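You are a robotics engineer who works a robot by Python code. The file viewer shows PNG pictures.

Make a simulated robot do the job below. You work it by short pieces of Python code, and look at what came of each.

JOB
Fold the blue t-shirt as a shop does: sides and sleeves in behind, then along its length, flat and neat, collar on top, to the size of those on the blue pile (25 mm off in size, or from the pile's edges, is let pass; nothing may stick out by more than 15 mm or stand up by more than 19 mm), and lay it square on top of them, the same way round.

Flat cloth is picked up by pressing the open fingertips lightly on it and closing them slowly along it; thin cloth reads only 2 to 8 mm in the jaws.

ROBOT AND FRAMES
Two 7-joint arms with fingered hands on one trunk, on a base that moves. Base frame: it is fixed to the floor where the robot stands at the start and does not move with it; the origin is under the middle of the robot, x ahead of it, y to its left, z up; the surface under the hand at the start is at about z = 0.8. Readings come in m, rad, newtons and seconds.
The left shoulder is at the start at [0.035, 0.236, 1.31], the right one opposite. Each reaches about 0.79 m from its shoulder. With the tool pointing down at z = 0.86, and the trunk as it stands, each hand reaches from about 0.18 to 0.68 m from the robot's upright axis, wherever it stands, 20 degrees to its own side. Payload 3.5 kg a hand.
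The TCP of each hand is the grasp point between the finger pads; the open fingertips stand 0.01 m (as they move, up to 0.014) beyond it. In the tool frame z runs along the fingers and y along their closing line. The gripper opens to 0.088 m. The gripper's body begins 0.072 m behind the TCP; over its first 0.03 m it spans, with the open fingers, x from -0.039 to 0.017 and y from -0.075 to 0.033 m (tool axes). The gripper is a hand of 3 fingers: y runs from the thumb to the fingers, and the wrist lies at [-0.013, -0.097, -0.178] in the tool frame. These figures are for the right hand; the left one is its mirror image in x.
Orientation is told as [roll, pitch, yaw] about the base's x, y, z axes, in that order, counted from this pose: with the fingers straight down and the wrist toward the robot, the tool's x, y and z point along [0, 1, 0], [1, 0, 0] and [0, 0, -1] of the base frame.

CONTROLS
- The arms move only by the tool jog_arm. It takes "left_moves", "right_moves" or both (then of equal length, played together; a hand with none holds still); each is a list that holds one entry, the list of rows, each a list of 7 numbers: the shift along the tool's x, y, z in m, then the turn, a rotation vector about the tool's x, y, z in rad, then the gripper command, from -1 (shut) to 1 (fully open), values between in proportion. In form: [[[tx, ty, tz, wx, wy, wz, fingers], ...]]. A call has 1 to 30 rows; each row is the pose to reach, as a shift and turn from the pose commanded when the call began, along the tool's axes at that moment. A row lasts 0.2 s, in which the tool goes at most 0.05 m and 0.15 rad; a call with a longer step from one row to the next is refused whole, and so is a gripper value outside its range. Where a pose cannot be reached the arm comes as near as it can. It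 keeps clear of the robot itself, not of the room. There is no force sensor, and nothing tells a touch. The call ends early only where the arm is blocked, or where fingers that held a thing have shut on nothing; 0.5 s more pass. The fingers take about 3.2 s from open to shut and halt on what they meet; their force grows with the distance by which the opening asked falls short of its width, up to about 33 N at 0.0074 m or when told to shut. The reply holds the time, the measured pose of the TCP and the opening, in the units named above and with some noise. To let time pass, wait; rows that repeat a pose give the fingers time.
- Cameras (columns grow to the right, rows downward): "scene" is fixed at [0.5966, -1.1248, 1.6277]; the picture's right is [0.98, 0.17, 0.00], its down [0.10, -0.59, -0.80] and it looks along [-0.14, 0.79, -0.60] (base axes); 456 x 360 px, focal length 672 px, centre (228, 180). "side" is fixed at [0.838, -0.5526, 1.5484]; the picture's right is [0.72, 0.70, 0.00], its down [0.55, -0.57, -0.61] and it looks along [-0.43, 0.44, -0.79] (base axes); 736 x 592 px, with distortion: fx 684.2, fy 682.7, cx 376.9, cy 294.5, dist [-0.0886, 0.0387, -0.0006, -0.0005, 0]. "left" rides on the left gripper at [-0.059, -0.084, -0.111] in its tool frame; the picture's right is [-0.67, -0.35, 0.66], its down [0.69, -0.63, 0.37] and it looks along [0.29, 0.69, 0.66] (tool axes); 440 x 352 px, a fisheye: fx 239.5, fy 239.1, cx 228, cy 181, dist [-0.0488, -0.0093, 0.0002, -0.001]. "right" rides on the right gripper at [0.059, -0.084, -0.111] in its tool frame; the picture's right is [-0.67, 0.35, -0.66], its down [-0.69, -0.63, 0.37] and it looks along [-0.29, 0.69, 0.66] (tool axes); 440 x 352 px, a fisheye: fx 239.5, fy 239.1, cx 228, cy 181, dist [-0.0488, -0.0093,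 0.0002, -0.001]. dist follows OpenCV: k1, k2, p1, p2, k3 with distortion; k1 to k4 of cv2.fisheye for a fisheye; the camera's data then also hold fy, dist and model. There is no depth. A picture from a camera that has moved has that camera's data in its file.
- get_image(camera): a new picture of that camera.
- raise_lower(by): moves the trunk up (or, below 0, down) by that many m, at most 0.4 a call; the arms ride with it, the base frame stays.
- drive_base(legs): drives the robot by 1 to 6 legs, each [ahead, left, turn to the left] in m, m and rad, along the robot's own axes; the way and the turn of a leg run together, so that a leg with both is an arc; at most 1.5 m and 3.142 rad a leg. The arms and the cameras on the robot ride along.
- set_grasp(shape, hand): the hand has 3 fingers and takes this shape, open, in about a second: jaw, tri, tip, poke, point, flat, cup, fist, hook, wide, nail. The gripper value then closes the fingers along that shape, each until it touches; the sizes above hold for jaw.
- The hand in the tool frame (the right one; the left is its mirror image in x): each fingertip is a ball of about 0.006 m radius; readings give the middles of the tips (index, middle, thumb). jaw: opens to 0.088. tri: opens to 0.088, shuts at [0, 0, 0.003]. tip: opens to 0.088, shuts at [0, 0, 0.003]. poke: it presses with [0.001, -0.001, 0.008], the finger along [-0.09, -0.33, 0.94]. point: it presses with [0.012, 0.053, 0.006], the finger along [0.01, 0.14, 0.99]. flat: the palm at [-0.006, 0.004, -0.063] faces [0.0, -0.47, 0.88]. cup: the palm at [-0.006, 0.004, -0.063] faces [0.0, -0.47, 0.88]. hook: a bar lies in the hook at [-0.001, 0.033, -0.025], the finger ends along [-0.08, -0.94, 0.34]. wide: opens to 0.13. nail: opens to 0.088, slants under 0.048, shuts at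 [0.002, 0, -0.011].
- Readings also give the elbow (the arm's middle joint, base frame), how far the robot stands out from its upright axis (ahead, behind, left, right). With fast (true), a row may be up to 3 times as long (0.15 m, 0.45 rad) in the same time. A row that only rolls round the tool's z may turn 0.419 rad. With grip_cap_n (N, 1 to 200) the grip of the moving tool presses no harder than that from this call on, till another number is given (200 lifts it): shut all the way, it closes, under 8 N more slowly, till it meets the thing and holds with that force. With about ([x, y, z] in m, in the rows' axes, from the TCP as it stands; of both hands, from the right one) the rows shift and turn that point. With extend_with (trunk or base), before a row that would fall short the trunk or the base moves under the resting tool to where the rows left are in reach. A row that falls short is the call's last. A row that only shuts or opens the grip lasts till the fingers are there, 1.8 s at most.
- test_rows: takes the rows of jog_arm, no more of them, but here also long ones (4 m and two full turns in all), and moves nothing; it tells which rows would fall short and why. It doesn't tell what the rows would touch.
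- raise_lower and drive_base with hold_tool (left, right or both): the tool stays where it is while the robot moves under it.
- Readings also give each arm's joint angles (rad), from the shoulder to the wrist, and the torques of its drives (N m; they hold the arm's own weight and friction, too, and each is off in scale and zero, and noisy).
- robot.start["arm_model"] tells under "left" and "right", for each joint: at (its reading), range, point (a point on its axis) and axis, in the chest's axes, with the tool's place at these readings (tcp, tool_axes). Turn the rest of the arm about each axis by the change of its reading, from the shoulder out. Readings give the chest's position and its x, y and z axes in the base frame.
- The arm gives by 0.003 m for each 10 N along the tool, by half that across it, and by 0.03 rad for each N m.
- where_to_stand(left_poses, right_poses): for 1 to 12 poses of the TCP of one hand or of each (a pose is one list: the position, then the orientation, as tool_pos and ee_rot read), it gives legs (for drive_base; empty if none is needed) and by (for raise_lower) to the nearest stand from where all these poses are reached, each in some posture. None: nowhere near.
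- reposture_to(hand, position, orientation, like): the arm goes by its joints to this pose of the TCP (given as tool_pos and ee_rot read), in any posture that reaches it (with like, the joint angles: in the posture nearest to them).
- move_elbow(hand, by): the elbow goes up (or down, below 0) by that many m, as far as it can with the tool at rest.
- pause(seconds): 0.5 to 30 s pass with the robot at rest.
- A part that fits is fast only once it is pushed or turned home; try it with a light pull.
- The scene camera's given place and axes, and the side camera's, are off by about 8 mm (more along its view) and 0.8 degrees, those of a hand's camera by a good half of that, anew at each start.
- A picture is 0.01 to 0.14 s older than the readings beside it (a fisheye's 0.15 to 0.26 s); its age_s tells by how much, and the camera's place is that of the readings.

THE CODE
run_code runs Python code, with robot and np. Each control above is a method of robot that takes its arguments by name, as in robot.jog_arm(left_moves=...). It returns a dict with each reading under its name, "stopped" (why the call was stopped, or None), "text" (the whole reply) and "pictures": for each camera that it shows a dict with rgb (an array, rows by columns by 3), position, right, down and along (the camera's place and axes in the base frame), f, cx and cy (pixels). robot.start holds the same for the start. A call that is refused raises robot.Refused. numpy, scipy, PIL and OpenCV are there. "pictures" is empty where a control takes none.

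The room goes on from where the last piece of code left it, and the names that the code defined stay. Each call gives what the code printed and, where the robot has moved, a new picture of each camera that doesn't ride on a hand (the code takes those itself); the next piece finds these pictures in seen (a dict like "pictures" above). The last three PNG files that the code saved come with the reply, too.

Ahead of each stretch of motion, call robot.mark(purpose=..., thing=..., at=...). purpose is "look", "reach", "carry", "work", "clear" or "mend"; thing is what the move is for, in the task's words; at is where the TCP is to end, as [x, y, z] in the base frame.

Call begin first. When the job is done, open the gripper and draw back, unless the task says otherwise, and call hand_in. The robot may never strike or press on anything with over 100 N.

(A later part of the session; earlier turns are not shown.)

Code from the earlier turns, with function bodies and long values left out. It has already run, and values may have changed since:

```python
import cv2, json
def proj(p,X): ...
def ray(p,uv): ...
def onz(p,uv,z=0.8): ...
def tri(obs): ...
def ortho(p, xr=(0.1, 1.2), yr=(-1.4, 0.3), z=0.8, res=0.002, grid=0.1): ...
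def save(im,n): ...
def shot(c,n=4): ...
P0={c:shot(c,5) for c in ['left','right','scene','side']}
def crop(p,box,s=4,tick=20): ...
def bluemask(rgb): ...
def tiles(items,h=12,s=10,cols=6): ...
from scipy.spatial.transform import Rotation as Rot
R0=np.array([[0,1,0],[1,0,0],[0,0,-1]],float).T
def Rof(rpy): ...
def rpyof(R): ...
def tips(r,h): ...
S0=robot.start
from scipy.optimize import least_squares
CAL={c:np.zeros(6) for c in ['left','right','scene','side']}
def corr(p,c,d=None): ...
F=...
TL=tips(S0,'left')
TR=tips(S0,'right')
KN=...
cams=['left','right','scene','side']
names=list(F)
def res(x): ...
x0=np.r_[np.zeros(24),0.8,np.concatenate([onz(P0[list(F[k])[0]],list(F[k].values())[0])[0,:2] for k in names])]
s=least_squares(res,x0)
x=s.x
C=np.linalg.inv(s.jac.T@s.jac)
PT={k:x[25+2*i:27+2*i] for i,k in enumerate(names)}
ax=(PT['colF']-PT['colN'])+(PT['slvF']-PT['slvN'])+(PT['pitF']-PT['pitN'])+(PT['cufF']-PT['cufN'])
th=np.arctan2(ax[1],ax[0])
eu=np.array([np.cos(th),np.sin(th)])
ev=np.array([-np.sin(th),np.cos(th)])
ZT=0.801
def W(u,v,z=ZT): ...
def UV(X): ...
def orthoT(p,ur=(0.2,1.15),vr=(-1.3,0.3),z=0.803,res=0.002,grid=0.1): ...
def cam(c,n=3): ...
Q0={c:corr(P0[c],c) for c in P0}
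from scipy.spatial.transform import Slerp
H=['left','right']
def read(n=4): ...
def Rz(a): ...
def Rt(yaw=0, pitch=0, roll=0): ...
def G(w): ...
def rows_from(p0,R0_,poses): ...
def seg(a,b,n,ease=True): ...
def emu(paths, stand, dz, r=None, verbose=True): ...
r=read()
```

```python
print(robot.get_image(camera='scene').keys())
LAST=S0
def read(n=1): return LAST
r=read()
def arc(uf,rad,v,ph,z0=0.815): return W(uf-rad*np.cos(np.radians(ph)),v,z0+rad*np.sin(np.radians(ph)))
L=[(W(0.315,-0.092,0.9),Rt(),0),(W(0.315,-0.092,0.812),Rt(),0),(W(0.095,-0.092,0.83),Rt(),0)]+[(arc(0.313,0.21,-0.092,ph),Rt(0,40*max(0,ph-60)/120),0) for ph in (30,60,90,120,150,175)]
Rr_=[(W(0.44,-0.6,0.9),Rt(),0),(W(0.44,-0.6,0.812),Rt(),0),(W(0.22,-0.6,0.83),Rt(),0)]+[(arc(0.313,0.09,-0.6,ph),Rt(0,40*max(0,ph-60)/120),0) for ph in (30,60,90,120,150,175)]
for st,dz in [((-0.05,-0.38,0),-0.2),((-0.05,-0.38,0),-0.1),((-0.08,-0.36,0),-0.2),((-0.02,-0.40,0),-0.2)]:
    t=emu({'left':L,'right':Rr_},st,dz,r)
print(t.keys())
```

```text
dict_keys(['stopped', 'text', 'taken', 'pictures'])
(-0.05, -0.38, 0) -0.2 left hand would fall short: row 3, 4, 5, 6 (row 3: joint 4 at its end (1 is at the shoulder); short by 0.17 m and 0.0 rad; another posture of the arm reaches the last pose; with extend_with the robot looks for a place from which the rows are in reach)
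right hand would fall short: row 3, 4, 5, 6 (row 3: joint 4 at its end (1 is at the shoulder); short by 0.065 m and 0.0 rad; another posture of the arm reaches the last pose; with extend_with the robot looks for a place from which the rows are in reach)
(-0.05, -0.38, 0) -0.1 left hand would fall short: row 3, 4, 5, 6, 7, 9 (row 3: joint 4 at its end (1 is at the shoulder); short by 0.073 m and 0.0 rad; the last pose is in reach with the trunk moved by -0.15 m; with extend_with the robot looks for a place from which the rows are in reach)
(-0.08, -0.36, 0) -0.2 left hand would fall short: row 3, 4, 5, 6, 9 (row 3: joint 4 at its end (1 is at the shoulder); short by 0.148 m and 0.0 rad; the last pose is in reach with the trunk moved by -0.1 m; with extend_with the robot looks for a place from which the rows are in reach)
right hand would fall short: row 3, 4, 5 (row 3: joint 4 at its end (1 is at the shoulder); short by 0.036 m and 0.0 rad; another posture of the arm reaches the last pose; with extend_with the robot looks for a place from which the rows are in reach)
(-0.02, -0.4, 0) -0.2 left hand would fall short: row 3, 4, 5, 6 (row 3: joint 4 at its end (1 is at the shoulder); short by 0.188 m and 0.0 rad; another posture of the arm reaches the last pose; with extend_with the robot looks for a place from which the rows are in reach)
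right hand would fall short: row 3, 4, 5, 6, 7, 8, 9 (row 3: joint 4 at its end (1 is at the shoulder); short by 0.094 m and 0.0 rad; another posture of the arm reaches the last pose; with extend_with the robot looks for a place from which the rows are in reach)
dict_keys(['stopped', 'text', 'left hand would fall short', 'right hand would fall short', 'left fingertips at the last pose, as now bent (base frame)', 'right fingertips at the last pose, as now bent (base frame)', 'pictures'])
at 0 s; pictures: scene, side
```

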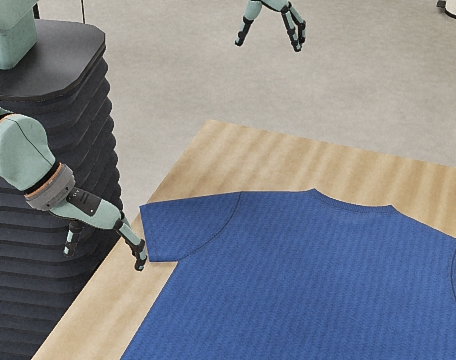

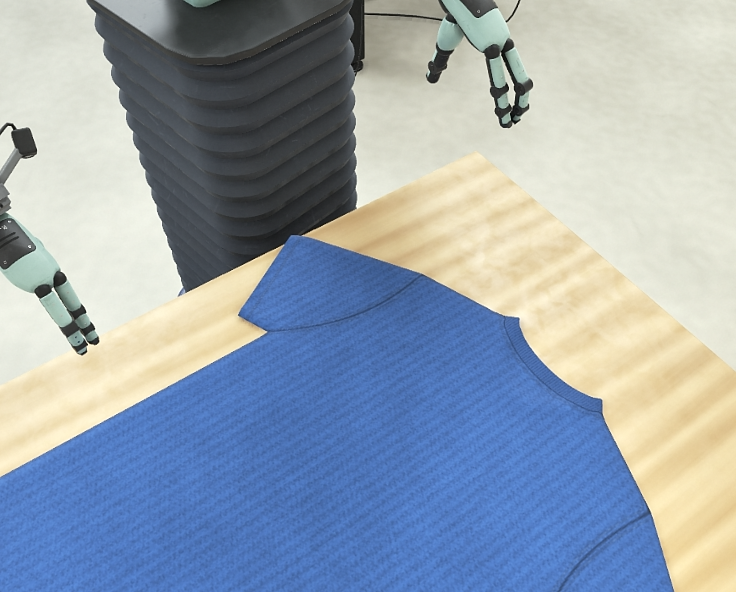

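```python
AM=S0['arm_model']
def rodr(a,t):
    K=np.array([[0,-a[2],a[1]],[a[2],0,-a[0]],[-a[1],a[0],0]]); return np.eye(3)+np.sin(t)*K+(1-np.cos(t))*K@K
MD={}
for h in H:
    m=AM[h]; ax_=np.array(m['axis']); ax_/=np.linalg.norm(ax_,axis=1,keepdims=True)
    T=np.array(m['tool_axes']).T; U,_,V=np.linalg.svd(T)
    MD[h]=dict(q0=np.array(m['at']),P=np.array(m['point']),A=ax_,tcp=np.array(m['tcp']),T=U@V,lo=np.array(m['range'])[:,0],hi=np.array(m['range'])[:,1])
def fk(h,q):
    m=MD[h]; R=np.eye(3); t=np.zeros(3); Ps=[];As=[]
    for i in range(7):
        Ps.append(R@m['P'][i]+t); As.append(R@m['A'][i])
        Ri=rodr(m['A'][i],q[i]-m['q0'][i]); ti=m['P'][i]-Ri@m['P'][i]
        t=R@ti+t; R=R@Ri
    return R@m['tcp']+t,R@m['T'],np.array(Ps),np.array(As)
def ik(h,p,R,q,it=60,mid=0.0):
    m=MD[h]; q=np.array(q,float); lo=m['lo']+0.03; hi=m['hi']-0.03
    for k in range(it):
        x,Rc,Ps,As=fk(h,q); e=np.r_[p-x,0.3*Rot.from_matrix(R@Rc.T).as_rotvec()]
        if np.linalg.norm(e)<3e-4: break
        J=np.vstack([np.cross(As,x-Ps).T,0.3*As.T])
        w=np.ones(7)
        for _ in range(3):
            Jw=J*w; dq=w*(Jw.T@np.linalg.solve(Jw@Jw.T+2e-4*np.eye(6),e))
            b=((q+dq>hi)&(dq>0)&(q>hi-0.02))|((q+dq<lo)&(dq<0)&(q<lo+0.02))
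            if not b.any(): break
            w[b]=0
        dq*=min(1,0.3/np.abs(dq).max()) if np.abs(dq).max()>0 else 0
        q=np.clip(q+dq,lo,hi)
    return q,np.linalg.norm(e)
CH0=np.array(S0['chest position']); CA0=np.array(S0['chest axes']).T
def chest(stand,dz):
    Rb=Rz(th+np.radians(stand[2])); return W(stand[0],stand[1],0)+Rb@(CH0-[0.0024,0.0022,0]+[0,0,dz]),Rb@CA0
def follow(h,ps,stand,dz,q=None,show=True):
    c,Rc=chest(stand,dz); q=np.array(LAST[h+'_joint angles']) if q is None else q; es=[]; el=[]
    x,Rr,_,_=fk(h,q); prev=(c+Rc@x,Rc@Rr,0)
    for w in ps:
        n=max(1,int(np.linalg.norm(w[0]-prev[0])/0.06+Rot.from_matrix(w[1]@prev[1].T).magnitude()/0.3))
        for p,R,_ in seg(prev,w,n,False): q,e=ik(h,Rc.T@(p-c),Rc.T@R,q)
        prev=w; es.append(e); el.append(UV(c+Rc@fk(h,q)[2][3]))
    if show: print(h,stand,dz,'err mm',(np.array(es)*1000).round().astype(int).tolist(),'elbow zmin',round(min(e[2] for e in el),2),'q',q.round(2))
    return q,np.array(es)
for h in H:
    x,R,Ps,As=fk(h,S0[h+'_joint angles']); print(CH0+CA0@x,S0[h+'_tool_pos'],rpyof(CA0@R).round(3))
    print(np.linalg.norm(Ps[3]-Ps[1]),np.linalg.norm(Ps[5]-Ps[3]))
for st,dz in [((-0.05,-0.38,0),0),((-0.05,-0.38,0),-0.1),((-0.12,-0.36,0),-0.1),((-0.12,-0.36,0),-0.15)]:
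    follow('left',L,st,dz); follow('right',Rr_,st,dz)
```

```text
[ 0.49714187 -0.05980689  1.12633397] [0.499, -0.0622, 1.1248] [-0.003  0.001 -0.002]
0.3025078676420864 0.287309954496918
[ 0.32716199 -0.47566421  0.99704159] [0.3284, -0.4774, 0.9941] [-0.002 -0.001  0.   ]
0.30254792914608714 0.2873205371477196
left (-0.05, -0.38, 0) 0 err mm [0, 0, 0, 13, 35, 0, 0, 0, 48] elbow zmin 1.08 q [ 0.98  0.35 -0.42  0.36  1.06 -1.47  0.46]
right (-0.05, -0.38, 0) 0 err mm [0, 0, 0, 0, 0, 0, 0, 0, 0] elbow zmin 1.07 q [ 0.69  0.47 -0.72  1.04  1.32 -1.66  0.96]
left (-0.05, -0.38, 0) -0.1 err mm [0, 0, 30, 83, 76, 75, 80, 148, 225] elbow zmin 1.03 q [-1.12  2.54  0.57  1.6  -0.83  0.65  2.97]
right (-0.05, -0.38, 0) -0.1 err mm [0, 0, 0, 5, 0, 0, 0, 0, 0] elbow zmin 0.91 q [ 0.66 -0.17  0.46  1.35  0.56 -2.4   0.69]
left (-0.12, -0.36, 0) -0.1 err mm [0, 0, 15, 59, 23, 0, 0, 4, 77] elbow zmin 0.95 q [ 1.29  0.32 -0.38  0.06  1.03 -1.49  0.4 ]
right (-0.12, -0.36, 0) -0.1 err mm [0, 0, 0, 0, 0, 0, 0, 0, 0] elbow zmin 1.03 q [ 0.97  0.53 -0.78  0.86  1.58 -1.78  0.92]
left (-0.12, -0.36, 0) -0.15 err mm [0, 0, 56, 79, 24, 0, 0, 0, 66] elbow zmin 0.91 q [ 1.22  0.39 -0.3   0.36  1.09 -1.78  0.59]
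right (-0.12, -0.36, 0) -0.15 err mm [0, 0, 0, 0, 0, 0, 0, 0, 0] elbow zmin 1.0 q [ 1.02  0.62 -0.81  1.    1.72 -1.91  1.06]
at 0 s; pictures: none, as the robot has not moved
```

```python
def leg_to(stand):
    bx,by,bh=LAST['robot x, y, heading']; d=(Rz(-bh)@(W(stand[0],stand[1],0)-[bx,by,0]))[:2]; a=th+np.radians(stand[2])-bh
    if abs(a)<1e-4: return [float(d[0]),float(d[1]),0.0]
    V=np.array([[np.sin(a),-(1-np.cos(a))],[1-np.cos(a),np.sin(a)]])/a
    w=np.linalg.solve(V,d); return [float(w[0]),float(w[1]),float(a)]
def stand_now():
    bx,by,bh=LAST['robot x, y, heading']; return (bx*eu[0]+by*eu[1],bx*ev[0]+by*ev[1],np.degrees(bh-th))
def rep(r):
    global LAST; LAST=r
    print('t',r['time'],'stopped',r['stopped'],'stand',np.round(stand_now(),4),'chest',r['chest position'],'out',r['stands out'])
    for h in H:
        e=Rot.from_matrix(Rz(-th)@Rof(r[h+'_ee_rot'])@R0.T).as_euler('xyz',degrees=True)
        print(' ',h,'uvz',UV(r[h+'_tool_pos']).round(4),'rpy',e.round(1),'w',r[h+'_gripper_width'],'q',np.round(r[h+'_joint angles'],2),'elb',UV(r[h+'_elbow']).round(2))
    return r
st=(-0.15,-0.36,0)
L1=L[:7]; R1=Rr_[:7]
follow('left',L1,st,0); follow('right',R1,st,0)
lg=leg_to(st); print(lg)
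robot.mark(purpose='reach',thing='blue t-shirt, near sleeve and hem corner',at=W(0.315,-0.092,0.812).tolist())
r=rep(robot.drive_base(legs=[lg]))
Q1={c:cam(c,5) for c in H}
save(np.hstack([cv2.resize(Q1[c]['rgb'],None,fx=2,fy=2,interpolation=cv2.INTER_CUBIC) for c in H]),'a')
save(np.vstack([orthoT(Q1['left']),orthoT(Q1['right'])]),'b')
```

```text
left (-0.15, -0.36, 0) 0 err mm [0, 0, 0, 0, 0, 0, 0] elbow zmin 1.11 q [ 0.98  0.77 -0.82  1.17  1.5  -1.58  0.96]
right (-0.15, -0.36, 0) 0 err mm [0, 0, 0, 0, 0, 0, 0] elbow zmin 1.07 q [ 0.7   0.65 -0.72  1.33  1.2  -1.51  1.03]
[-0.18480533851247144, -0.3476403432846506, -0.18355681368577192]
t 3.0 stopped None stand [-0.1497 -0.365  -0.0827] chest [-0.2391, -0.3252, 1.2968] out [0.56, 0.24, 0.3, 0.6]
  left uvz [ 0.3454 -0.4266  1.1252] rpy [ 0.1  0.1 -0.5] w 0.0876 q [ 1.27  0.24 -0.92  1.54  1.31 -2.14  1.97] elb [ 0.17 -0.14  1.22]
  right uvz [ 0.1724 -0.8404  0.9933] rpy [ 0.2  0.1 -0.4] w 0.0876 q [-0.7   1.84  0.03  2.02  0.86 -0.35  1.12] elb [-0.13 -0.89  1.37]
at 3 s; pictures: scene, side, a.png, b.png
```

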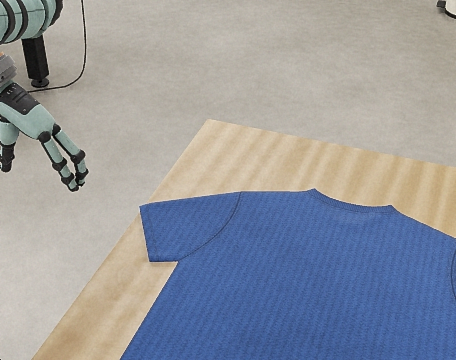

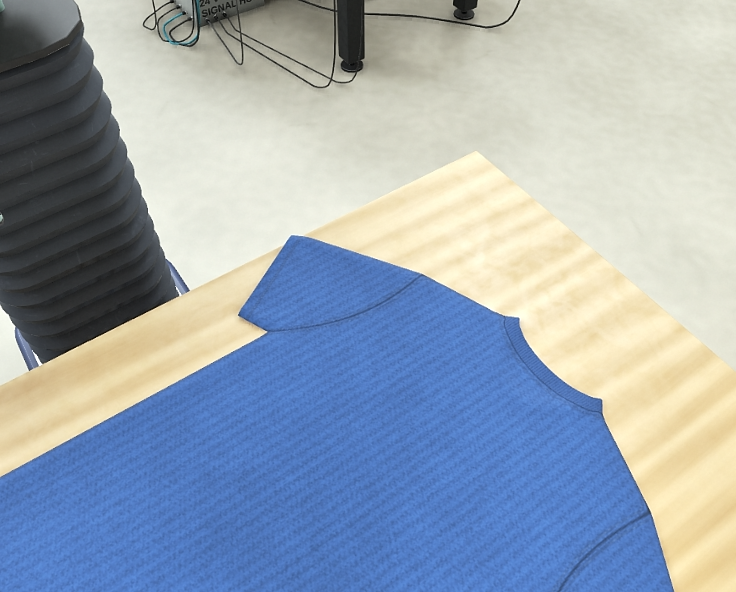

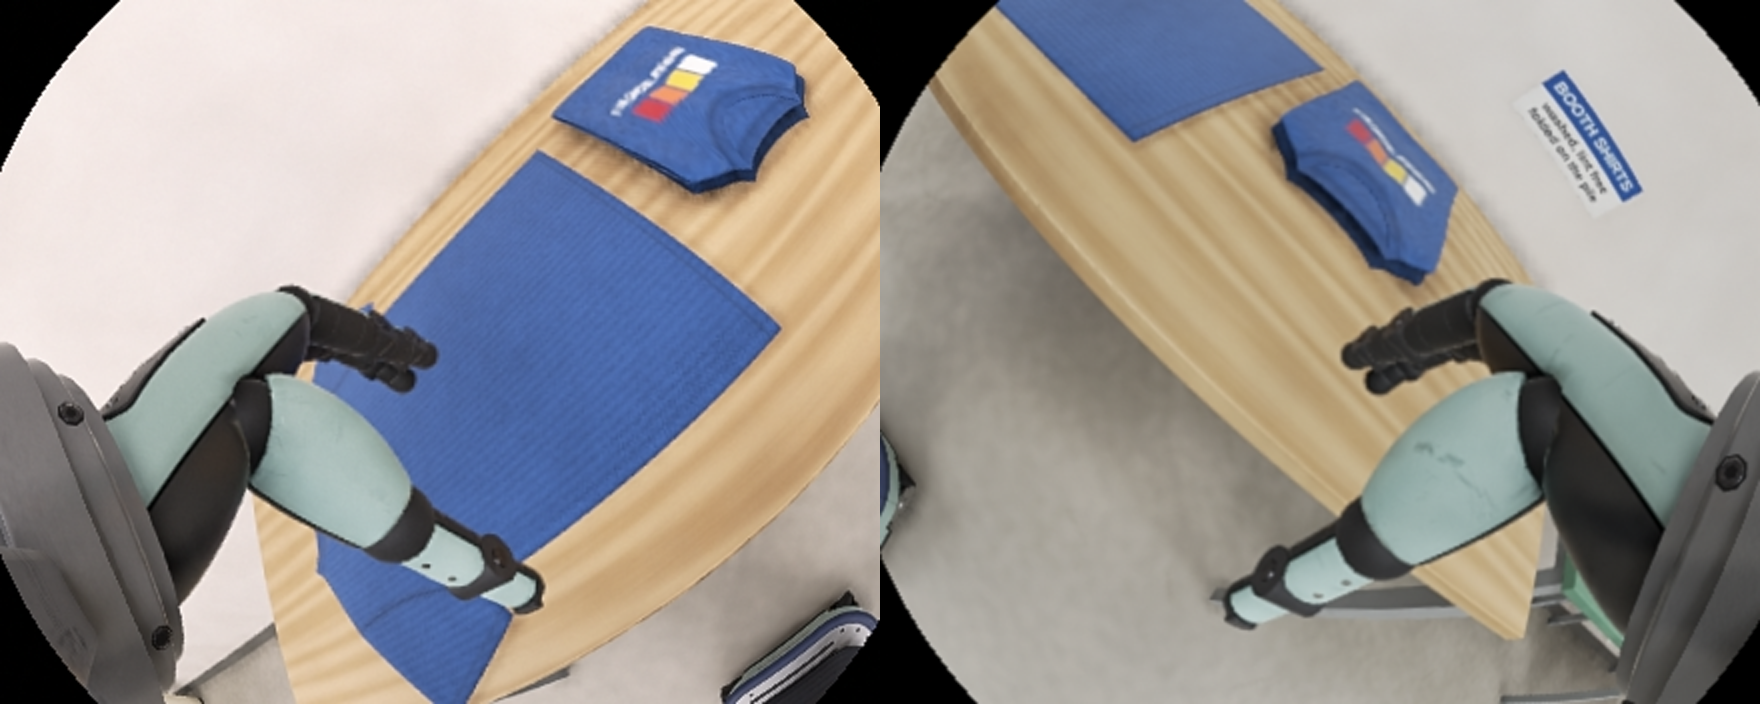

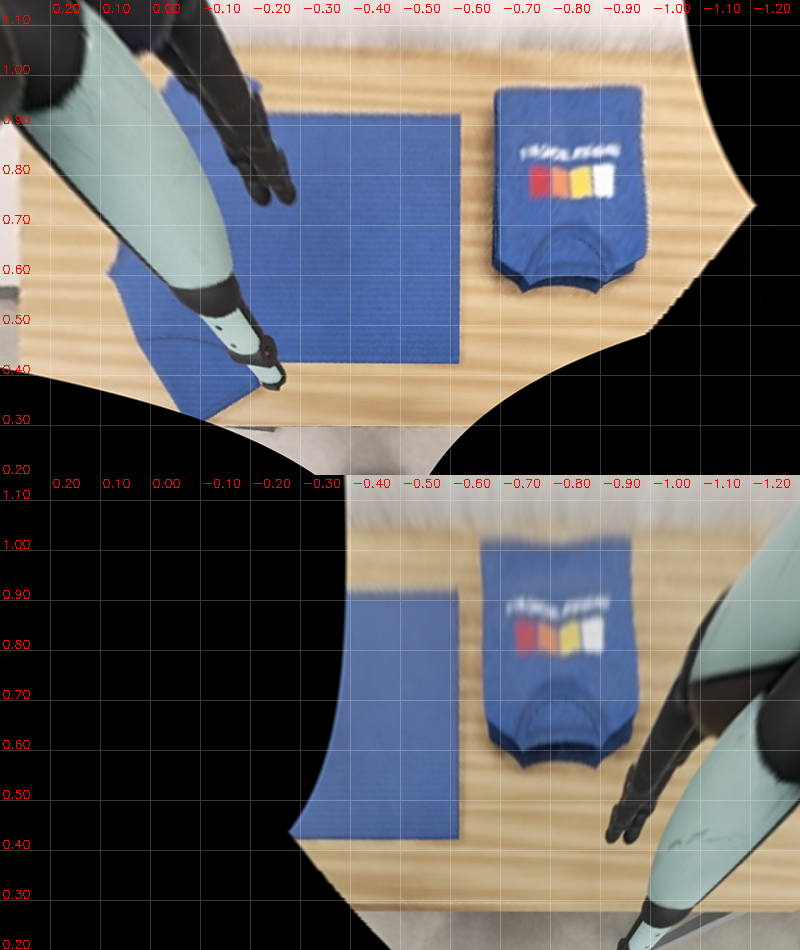

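```python
save(np.hstack([crop(Q1['left'],(260,0,420,110),6,10),crop(Q1['right'],(180,35,300,145),6,10)]),'a')
ims=[]
for z in [0.825,0.835,0.845]:
    ims.append(np.vstack([orthoT(Q1[c],(0.5,1.0),(-1.02,-0.62),z,0.001,0.05) for c in H]))
save(np.hstack(ims),'b')
```

```text
at 3 s; pictures: a.png, b.png
```

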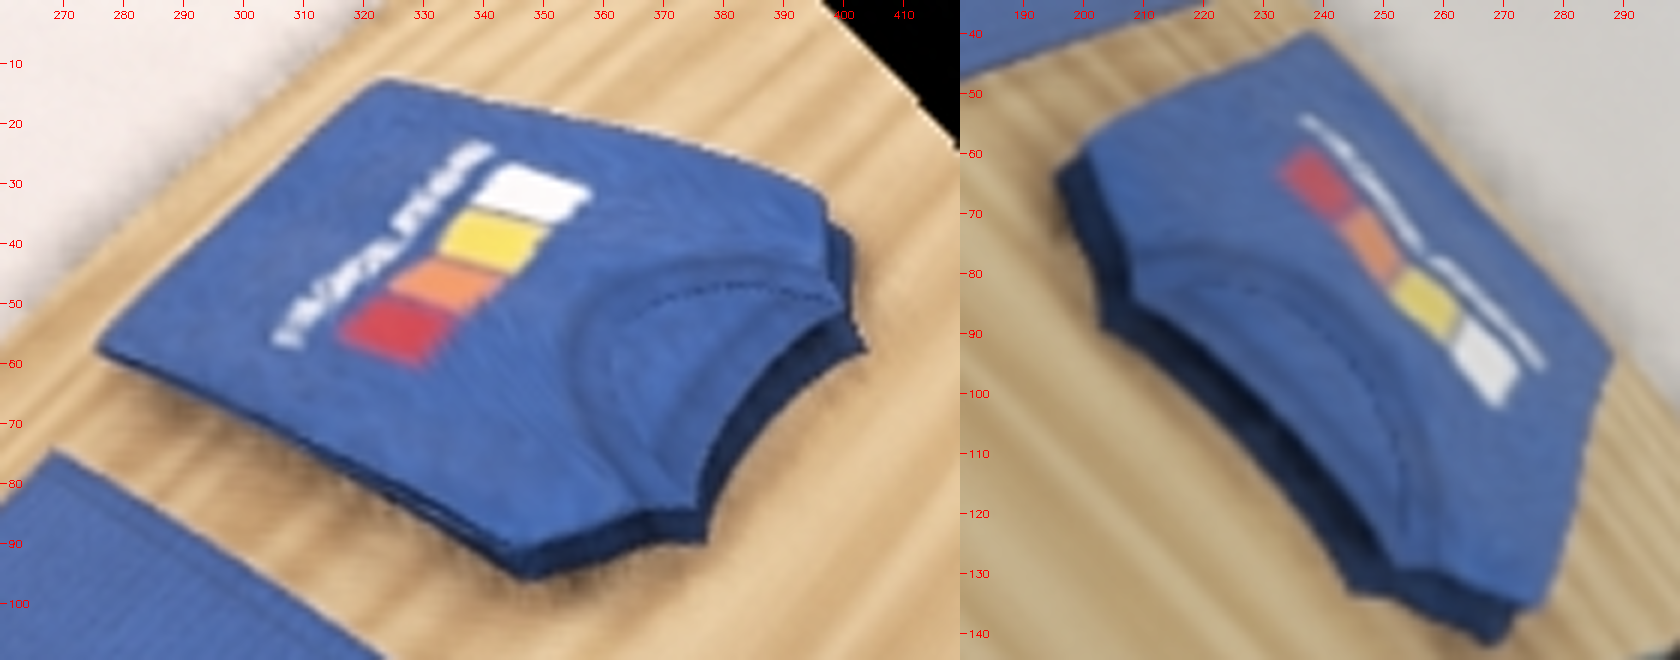

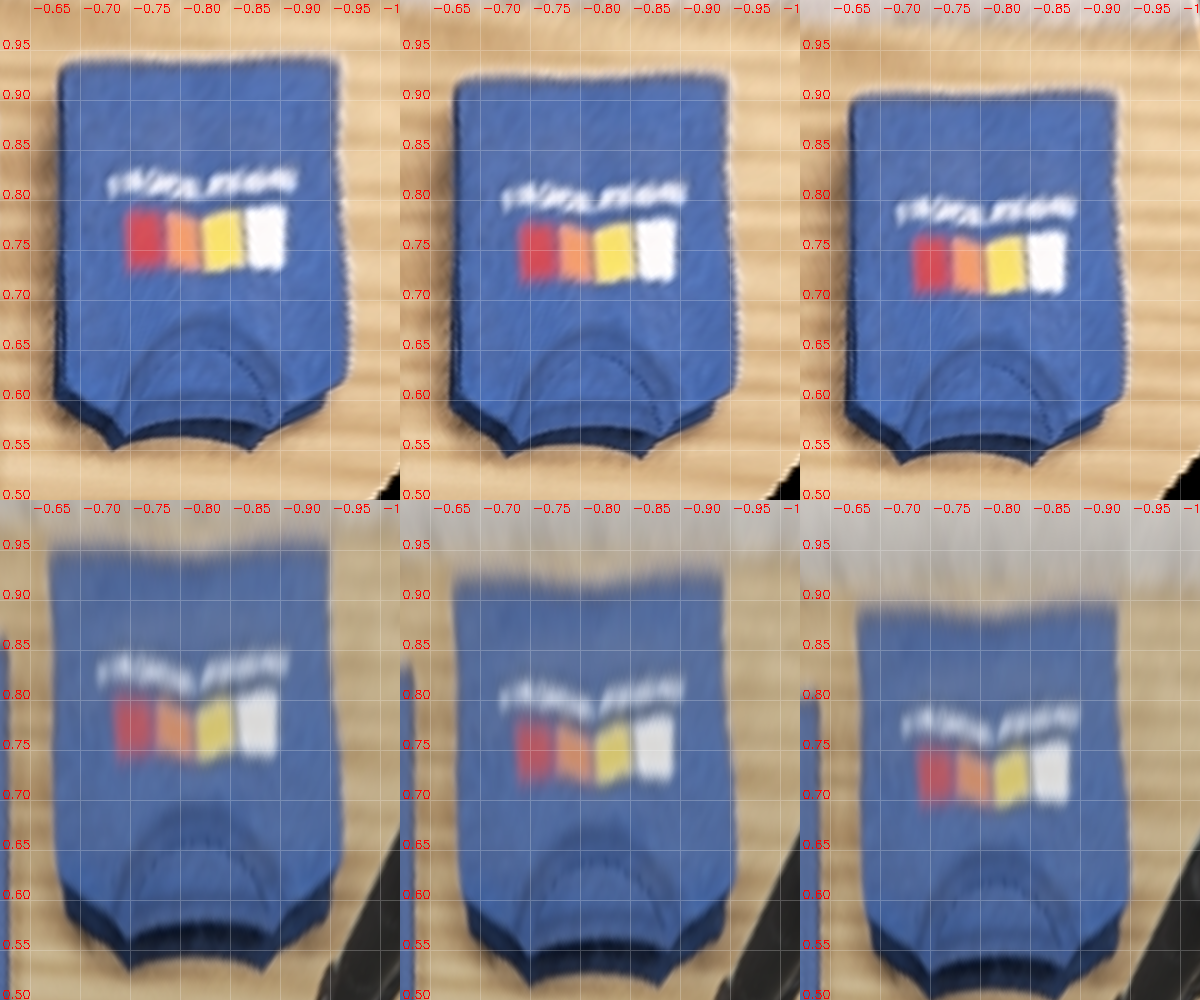

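```python
CMD={h:(np.array(LAST[h+'_tool_pos']),Rof(LAST[h+'_ee_rot']),1.0) for h in H}
def resync():
    for h in H: CMD[h]=(np.array(LAST[h+'_tool_pos']),Rof(LAST[h+'_ee_rot']),CMD[h][2])
def chk(h,ps):
    prev=CMD[h]; a=b=0
    for w in ps:
        a=max(a,np.linalg.norm(w[0]-prev[0])); b=max(b,Rot.from_matrix(w[1]@prev[1].T).magnitude()); prev=w
    return round(a,4),round(b,3)
def go(test=False,**kw):
    paths={h:kw.pop(h) for h in H if h in kw}
    args={h+'_moves':[[[float(x) for x in row] for row in rows_from(CMD[h][0],CMD[h][1],ps)]] for h,ps in paths.items()}
    if test:
        t=robot.test_rows(**args); print({h:chk(h,ps) for h,ps in paths.items()},'\n'.join(l for l in t['text'].split('\n') if 'fingertips' not in l)); return t
    r=robot.jog_arm(**args,**kw)
    for h,ps in paths.items(): CMD[h]=ps[-1]
    rep(r)
    for h in H: print('  ',h,'meas-cmd mm',((UV(r[h+'_tool_pos'])-UV(CMD[h][0]))*1000).round(1),'rot',round(Rot.from_matrix(Rof(r[h+'_ee_rot'])@CMD[h][1].T).magnitude(),3),'tips',UV(tips(r,h)).round(4).tolist())
    if r['stopped']: print(r['text'])
    return r
def ok(t): return not any('short' in k for k in t.keys())
def bez(a,ctrl,b,n):
    # smooth curve through control points (Bezier), eased
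    from math import comb
    Pn=[np.array(a[0])]+[np.array(c) for c in ctrl]+[np.array(b[0])]; m=len(Pn)-1
    ts=np.linspace(0,1,400); Cv=sum(np.outer(comb(m,i)*ts**i*(1-ts)**(m-i),Pn[i]) for i in range(m+1))
    S=np.r_[0,np.cumsum(np.linalg.norm(np.diff(Cv,axis=0),axis=1))]; S/=S[-1]
    sl=Slerp([0,1],Rot.from_matrix([a[1],b[1]])); out=[]
    for i in range(1,n+1):
        t=i/n; t=min(1,0.5*t+0.5*(3*t*t-2*t**3))
        out.append((np.array([np.interp(t,S,Cv[:,k]) for k in range(3)]),sl(t).as_matrix(),a[2]*(1-t)+b[2]*t))
    return out
pl=bez(CMD['left'],[W(0.333,-0.10,1.02)],(W(0.333,-0.094,0.84),Rt(),G(0.046)),16)
pr=bez(CMD['right'],[W(0.44,-0.66,1.0)],(W(0.452,-0.597,0.84),Rt(),G(0.046)),16)
t=go(True,left=pl,right=pr); print(t.keys())
if ok(t):
    r=go(left=pl,right=pr)
    print(r['left_fingertips'],r['right_fingertips'])
    Q2={c:cam(c,3) for c in cams}
    save(np.hstack([cv2.resize(Q2[c]['rgb'],None,fx=2,fy=2,interpolation=cv2.INTER_CUBIC) for c in H]),'a')
```

```text
{'left': (np.float64(0.0363), 0.001), 'right': (np.float64(0.0337), 0.001)} every row is in reach
dict_keys(['stopped', 'text', 'every row is in reach', 'left fingertips at the last pose, as now bent (base frame)', 'right fingertips at the last pose, as now bent (base frame)', 'pictures'])
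t 7.2 stopped None stand [-0.1497 -0.3649 -0.0827] chest [-0.2362, -0.3208, 1.2966] out [0.66, 0.24, 0.51, 0.41]
  left uvz [ 0.3325 -0.0917  0.8405] rpy [-0.1  0.2  0. ] w 0.0461 q [ 0.48  0.84 -0.89  1.57  0.64 -0.99  1.24] elb [0.01 0.08 1.12]
  right uvz [ 0.4512 -0.5957  0.8425] rpy [-0.2 -0.1 -0.3] w 0.0452 q [ 0.76  0.49 -0.8   0.92  0.75 -0.85  0.84] elb [ 0.09 -0.69  1.12]
   left meas-cmd mm [-0.5  2.3  0.5] rot 0.004 tips [[0.3603, -0.0972, 0.8375], [0.3612, -0.0828, 0.8371], [0.3022, -0.0915, 0.8382]]
   right meas-cmd mm [-0.8  1.3  2.5] rot 0.006 tips [[0.4808, -0.5903, 0.8386], [0.4798, -0.6053, 0.8397], [0.422, -0.5951, 0.8393]]
[[-0.0055, 0.0278, 0.0029], [0.0089, 0.0287, 0.0033], [0.0002, -0.0303, 0.0024]] [[0.0055, 0.0295, 0.0039], [-0.0095, 0.0286, 0.0029], [0.0005, -0.0293, 0.0031]]
at 7 s; pictures: scene, side, a.png
```

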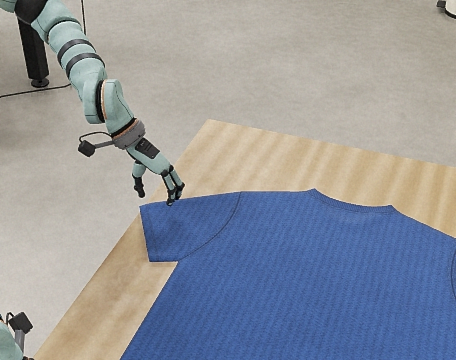

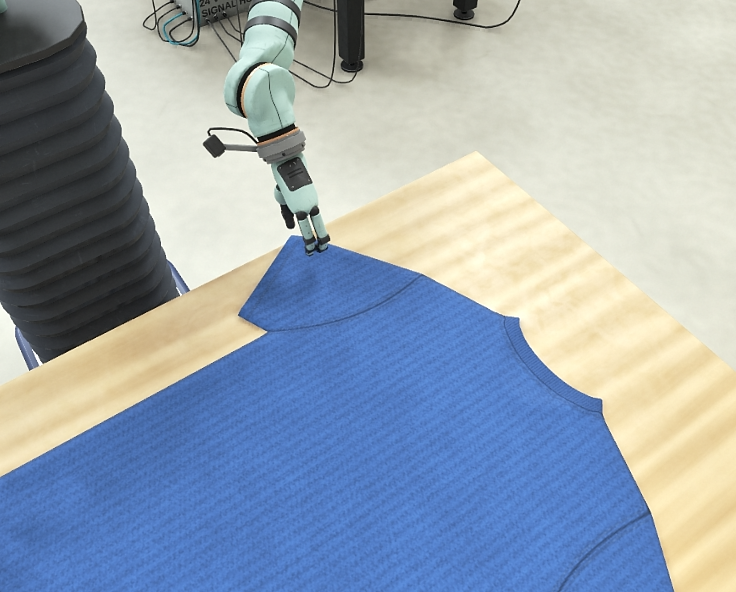

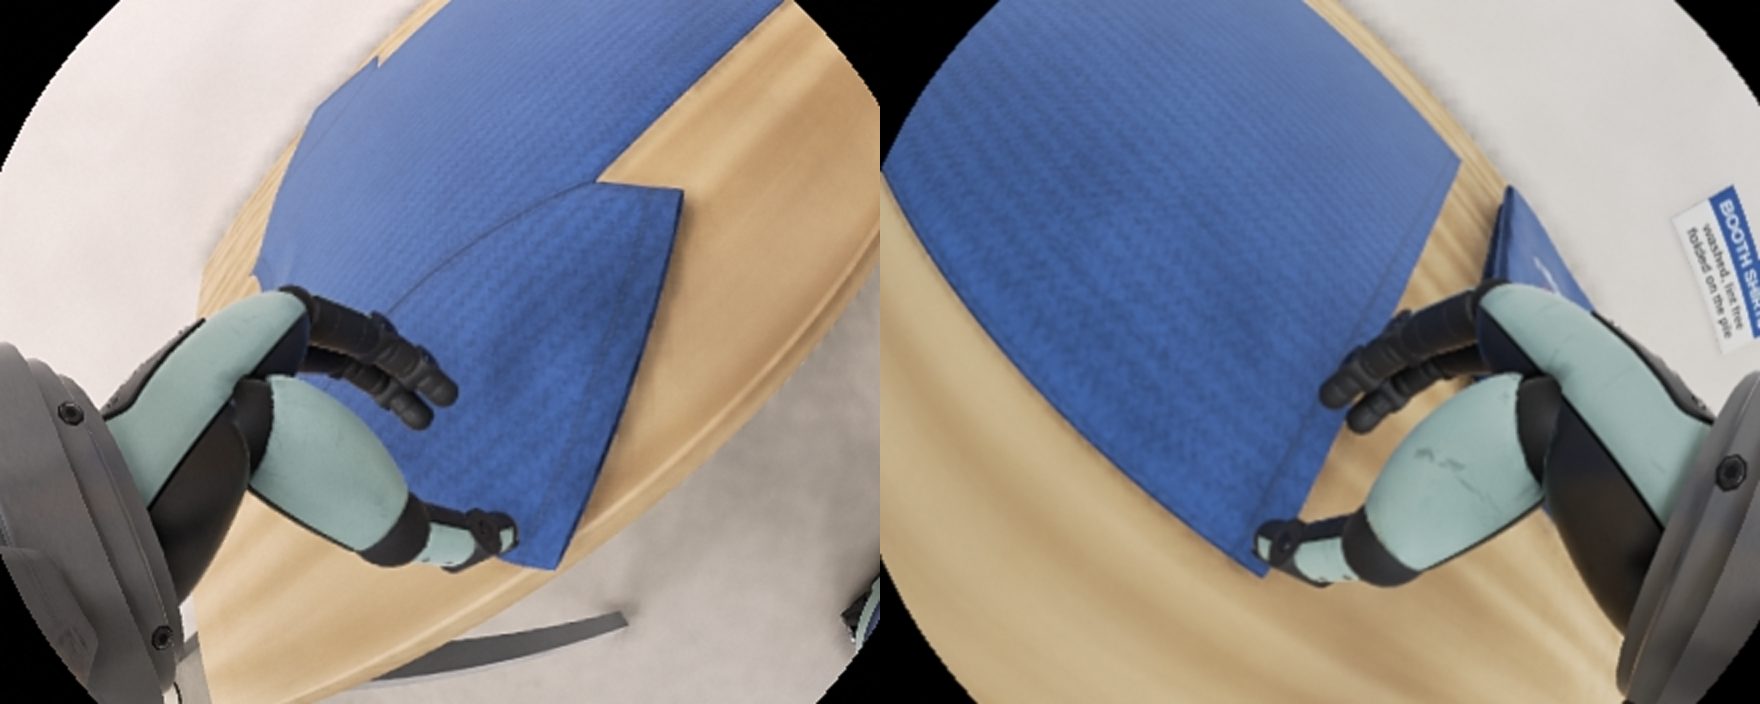

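```python
def mark_pts(p,pts,im=None,s=2,col=(255,0,0)):
    if im is None: im=cv2.resize(p['rgb'],None,fx=s,fy=s,interpolation=cv2.INTER_CUBIC)
    for u in proj(p,np.array(pts)).reshape(-1,2):
        cv2.circle(im,(int(round((u[0]+0.5)*s)),int(round((u[1]+0.5)*s))),3,col,1)
    return im
save(tiles([(Q2['left'],(278,285)),(Q2['left'],(341,95)),(Q2['left'],(298,91)),(Q2['right'],(192,288)),(Q2['right'],(290,80)),(Q1['left'],(390,164)),(Q1['left'],(269,75)),(Q1['right'],(127,70)),(Q1['right'],(221,35))],h=10,s=9,cols=5),'b')
print(UV(onz(Q2['left'],[(278,285),(341,95),(298,91)],0.803)).round(4))
print(UV(onz(Q2['right'],[(192,288),(290,80)],0.803)).round(4))
for o in [[(Q2['right'],(192,288)),(Q1['left'],(390,164)),(Q1['right'],(127,70)),(Q0['right'],(227.5,342))],[(Q2['left'],(278,285)),(Q0['side'],(290.5,234.5)),(Q0['scene'],(139,206))],[(Q2['left'],(341,95)),(Q0['side'],(237.5,315)),(Q0['scene'],(149,261.3))]]:
    X,e=tri(o); print(UV(X).round(4),e)
save(np.hstack([mark_pts(Q2[h],tips(LAST,h)) for h in H]),'a')
save(np.hstack([orthoT(Q2['left'],(0.25,0.55),(-0.28,0.05),0.803,0.0006,0.05),orthoT(Q2['right'],(0.35,0.65),(-0.7,-0.4),0.803,0.0006,0.05)]),'c')
```

```text
[[ 0.2932 -0.087   0.803 ]
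 [ 0.3785 -0.2205  0.803 ]
 [ 0.4208 -0.2006  0.803 ]]
[[ 0.4225 -0.6179  0.803 ]
 [ 0.9185 -0.6162  0.803 ]]
[ 0.4228 -0.6164  0.8047] [array([-0. , -1.4]), array([ 0.5, -0.2]), array([-0.5,  0. ]), array([ 0.3, -0. ])]
[ 0.2926 -0.0877  0.8041] [array([0.4, 0.1]), array([-0. ,  0.3]), array([ 0.1, -0.3])]
[ 0.3768 -0.221   0.8037] [array([ 1.5, -0.2]), array([ 0.3, -0.1]), array([ 0.5, -0.2])]
at 7 s; pictures: b.png, a.png, c.png
```

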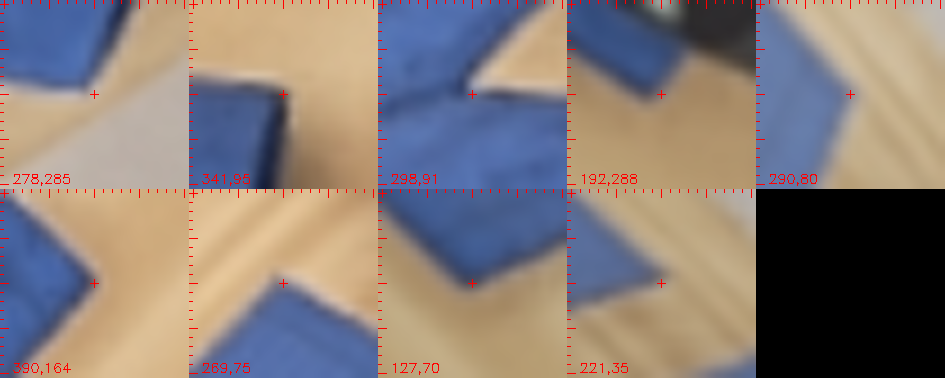

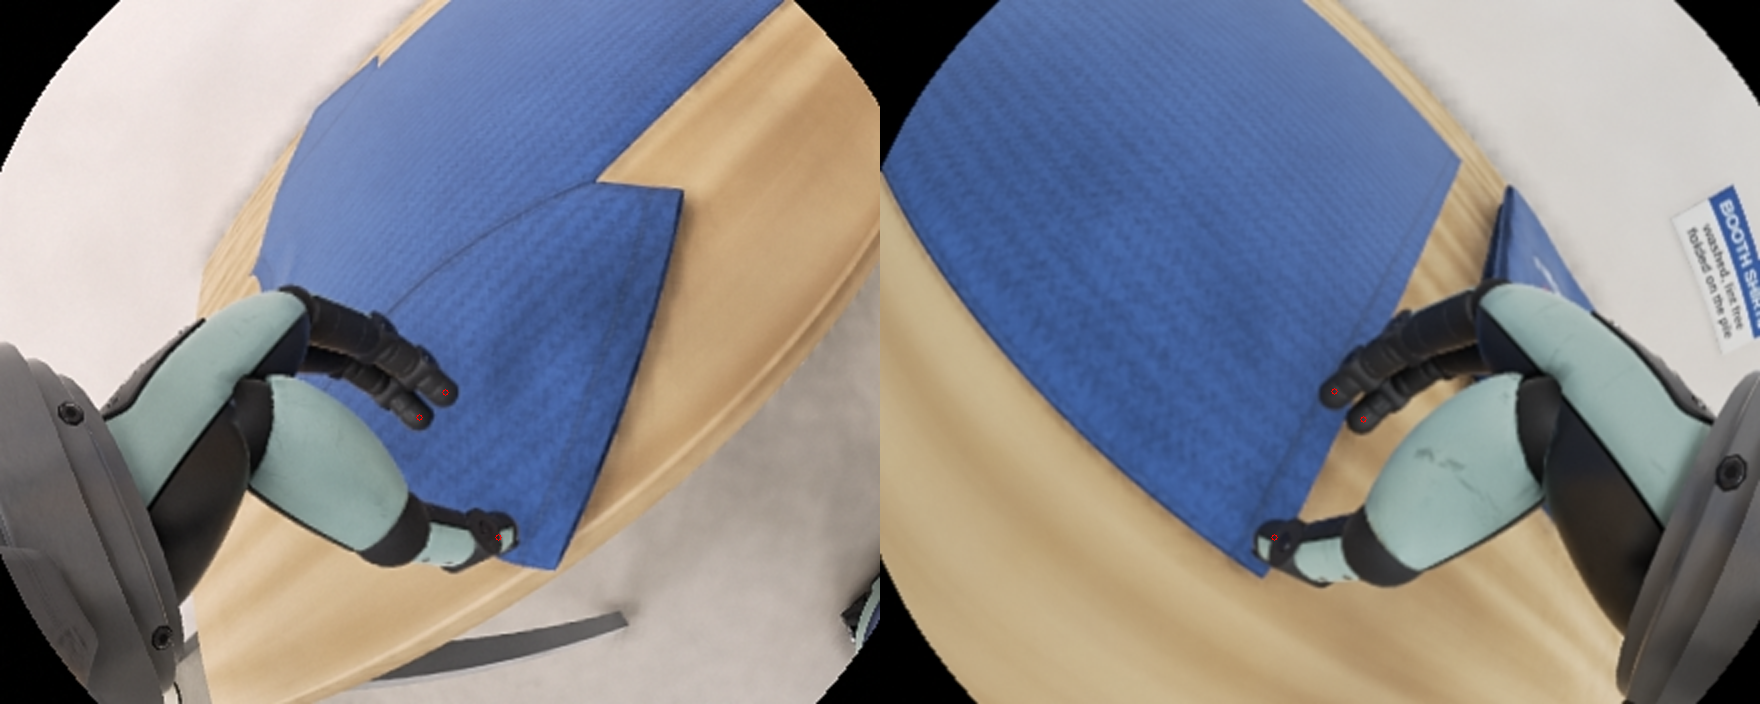

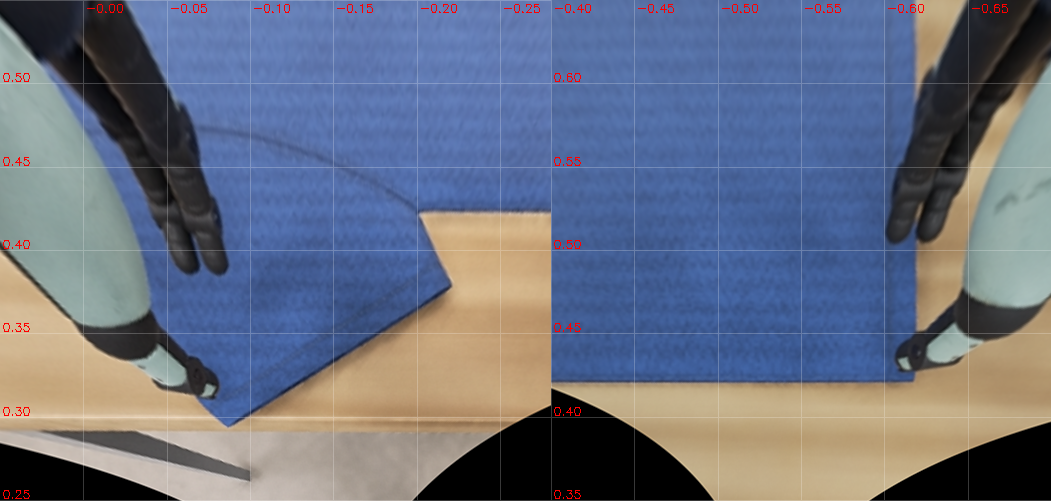

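```python
tq0={h:np.array(LAST[h+'_joint torques']) for h in H}
pl=seg(CMD['left'],(W(0.335,-0.095,0.8095),Rt(),G(0.046)),5)
pr=seg(CMD['right'],(W(0.457,-0.597,0.8080),Rt(),G(0.046)),5)
r=go(left=pl,right=pr)
for h in H: print(np.array(r[h+'_joint torques'])-tq0[h], r[h+'_fingertips'])
def hands(n=2,name='a',s=2):
    Q={c:cam(c,n) for c in H}
    save(np.hstack([cv2.resize(Q[c]['rgb'],None,fx=s,fy=s,interpolation=cv2.INTER_CUBIC) for c in H]),name); return Q
Q3=hands()
```

```text
t 8.7 stopped None stand [-0.1497 -0.3649 -0.0827] chest [-0.2376, -0.3208, 1.2967] out [0.67, 0.24, 0.5, 0.38]
  left uvz [ 0.3347 -0.0928  0.8118] rpy [-0.1  0.1  0.1] w 0.0464 q [ 0.47  0.78 -0.9   1.46  0.58 -0.9   1.21] elb [0.01 0.06 1.1 ]
  right uvz [ 0.456  -0.5957  0.8116] rpy [-0.1 -0.2 -0.3] w 0.0452 q [ 0.81  0.4  -0.83  0.68  0.75 -0.68  0.72] elb [ 0.1  -0.67  1.12]
   left meas-cmd mm [-0.3  2.2  2.3] rot 0.004 tips [[0.3625, -0.0982, 0.8089], [0.3628, -0.0839, 0.8091], [0.3044, -0.0926, 0.8095]]
   right meas-cmd mm [-1.   1.3  3.6] rot 0.006 tips [[0.4856, -0.5903, 0.8078], [0.4846, -0.6053, 0.8088], [0.4267, -0.5951, 0.8084]]
[-1.88 -0.56 -1.3  -0.71  0.35 -0.09  0.  ] [[-0.0055, 0.0278, 0.0029], [0.0088, 0.0282, 0.0026], [0.0002, -0.0303, 0.0024]]
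[-0.29 -1.17 -1.09 -0.68 -0.04 -0.14  0.04] [[0.0055, 0.0295, 0.0039], [-0.0095, 0.0286, 0.0029], [0.0005, -0.0293, 0.0031]]
at 9 s; pictures: scene, side, a.png
```

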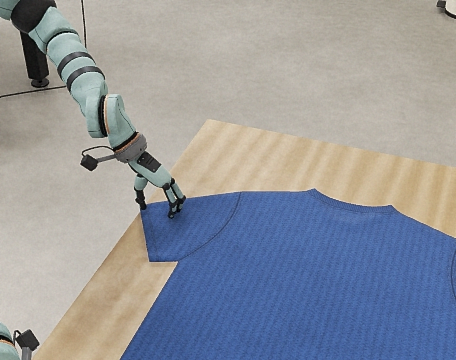

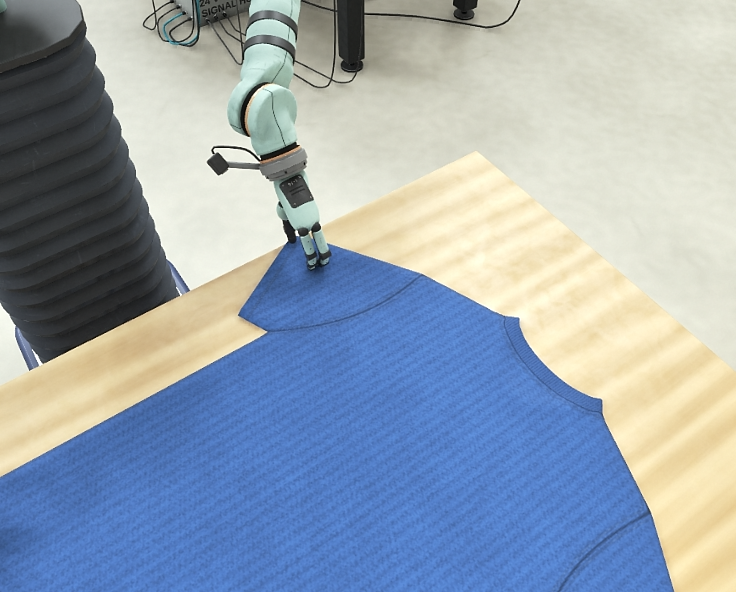

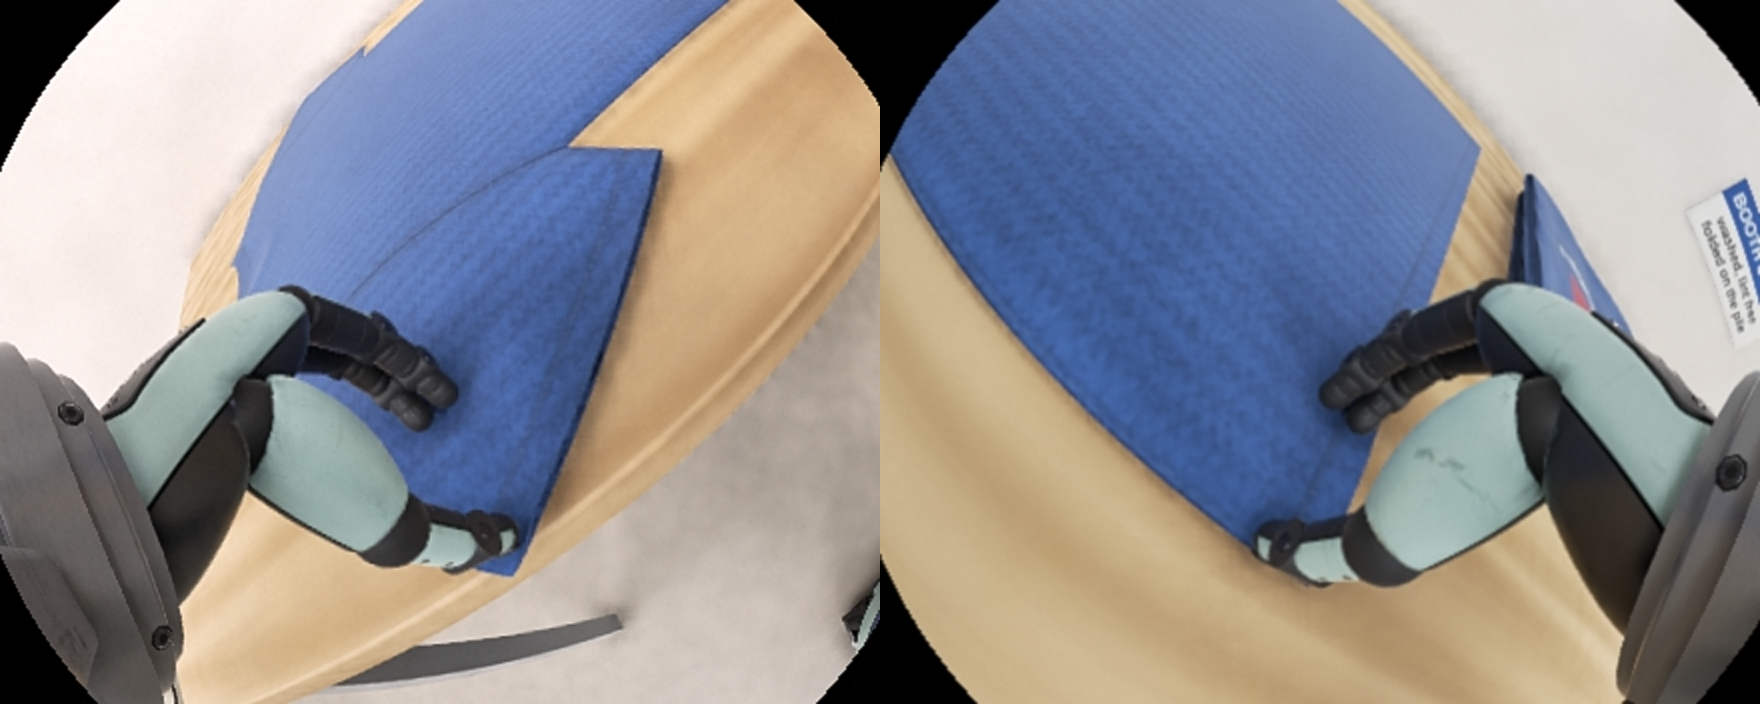

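```python
def grip_rows(h,g1,n,dp=(0,0,0)):
    p,R,g=CMD[h]; d=W(dp[0],dp[1],dp[2])
    return [(p+d*(i+1)/n,R,g+(g1-g)*(i+1)/n) for i in range(n)]
pl=grip_rows('left',-1,11); pr=grip_rows('right',-1,11)
r=go(left=pl+pl[-1:],right=pr+pr[-1:])
Q4=hands()
```

```text
t 12.6 stopped None stand [-0.1497 -0.3649 -0.0827] chest [-0.2369, -0.3204, 1.2967] out [0.65, 0.24, 0.5, 0.38]
  left uvz [ 0.3345 -0.0925  0.8114] rpy [-0.1  0.1  0. ] w 0.0041 q [ 0.47  0.78 -0.9   1.46  0.58 -0.91  1.21] elb [0.01 0.06 1.1 ]
  right uvz [ 0.4564 -0.5953  0.8116] rpy [-0.1 -0.1 -0.2] w 0.0049 q [ 0.81  0.4  -0.83  0.68  0.76 -0.68  0.72] elb [ 0.1  -0.67  1.12]
   left meas-cmd mm [-0.5  2.5  1.9] rot 0.003 tips [[0.3425, -0.0987, 0.8085], [0.3412, -0.0833, 0.8091], [0.3337, -0.0933, 0.8116]]
   right meas-cmd mm [-0.6  1.7  3.6] rot 0.004 tips [[0.4643, -0.5891, 0.8087], [0.4643, -0.605, 0.8096], [0.455, -0.5953, 0.8127]]
at 14 s; pictures: scene, side, a.png
```

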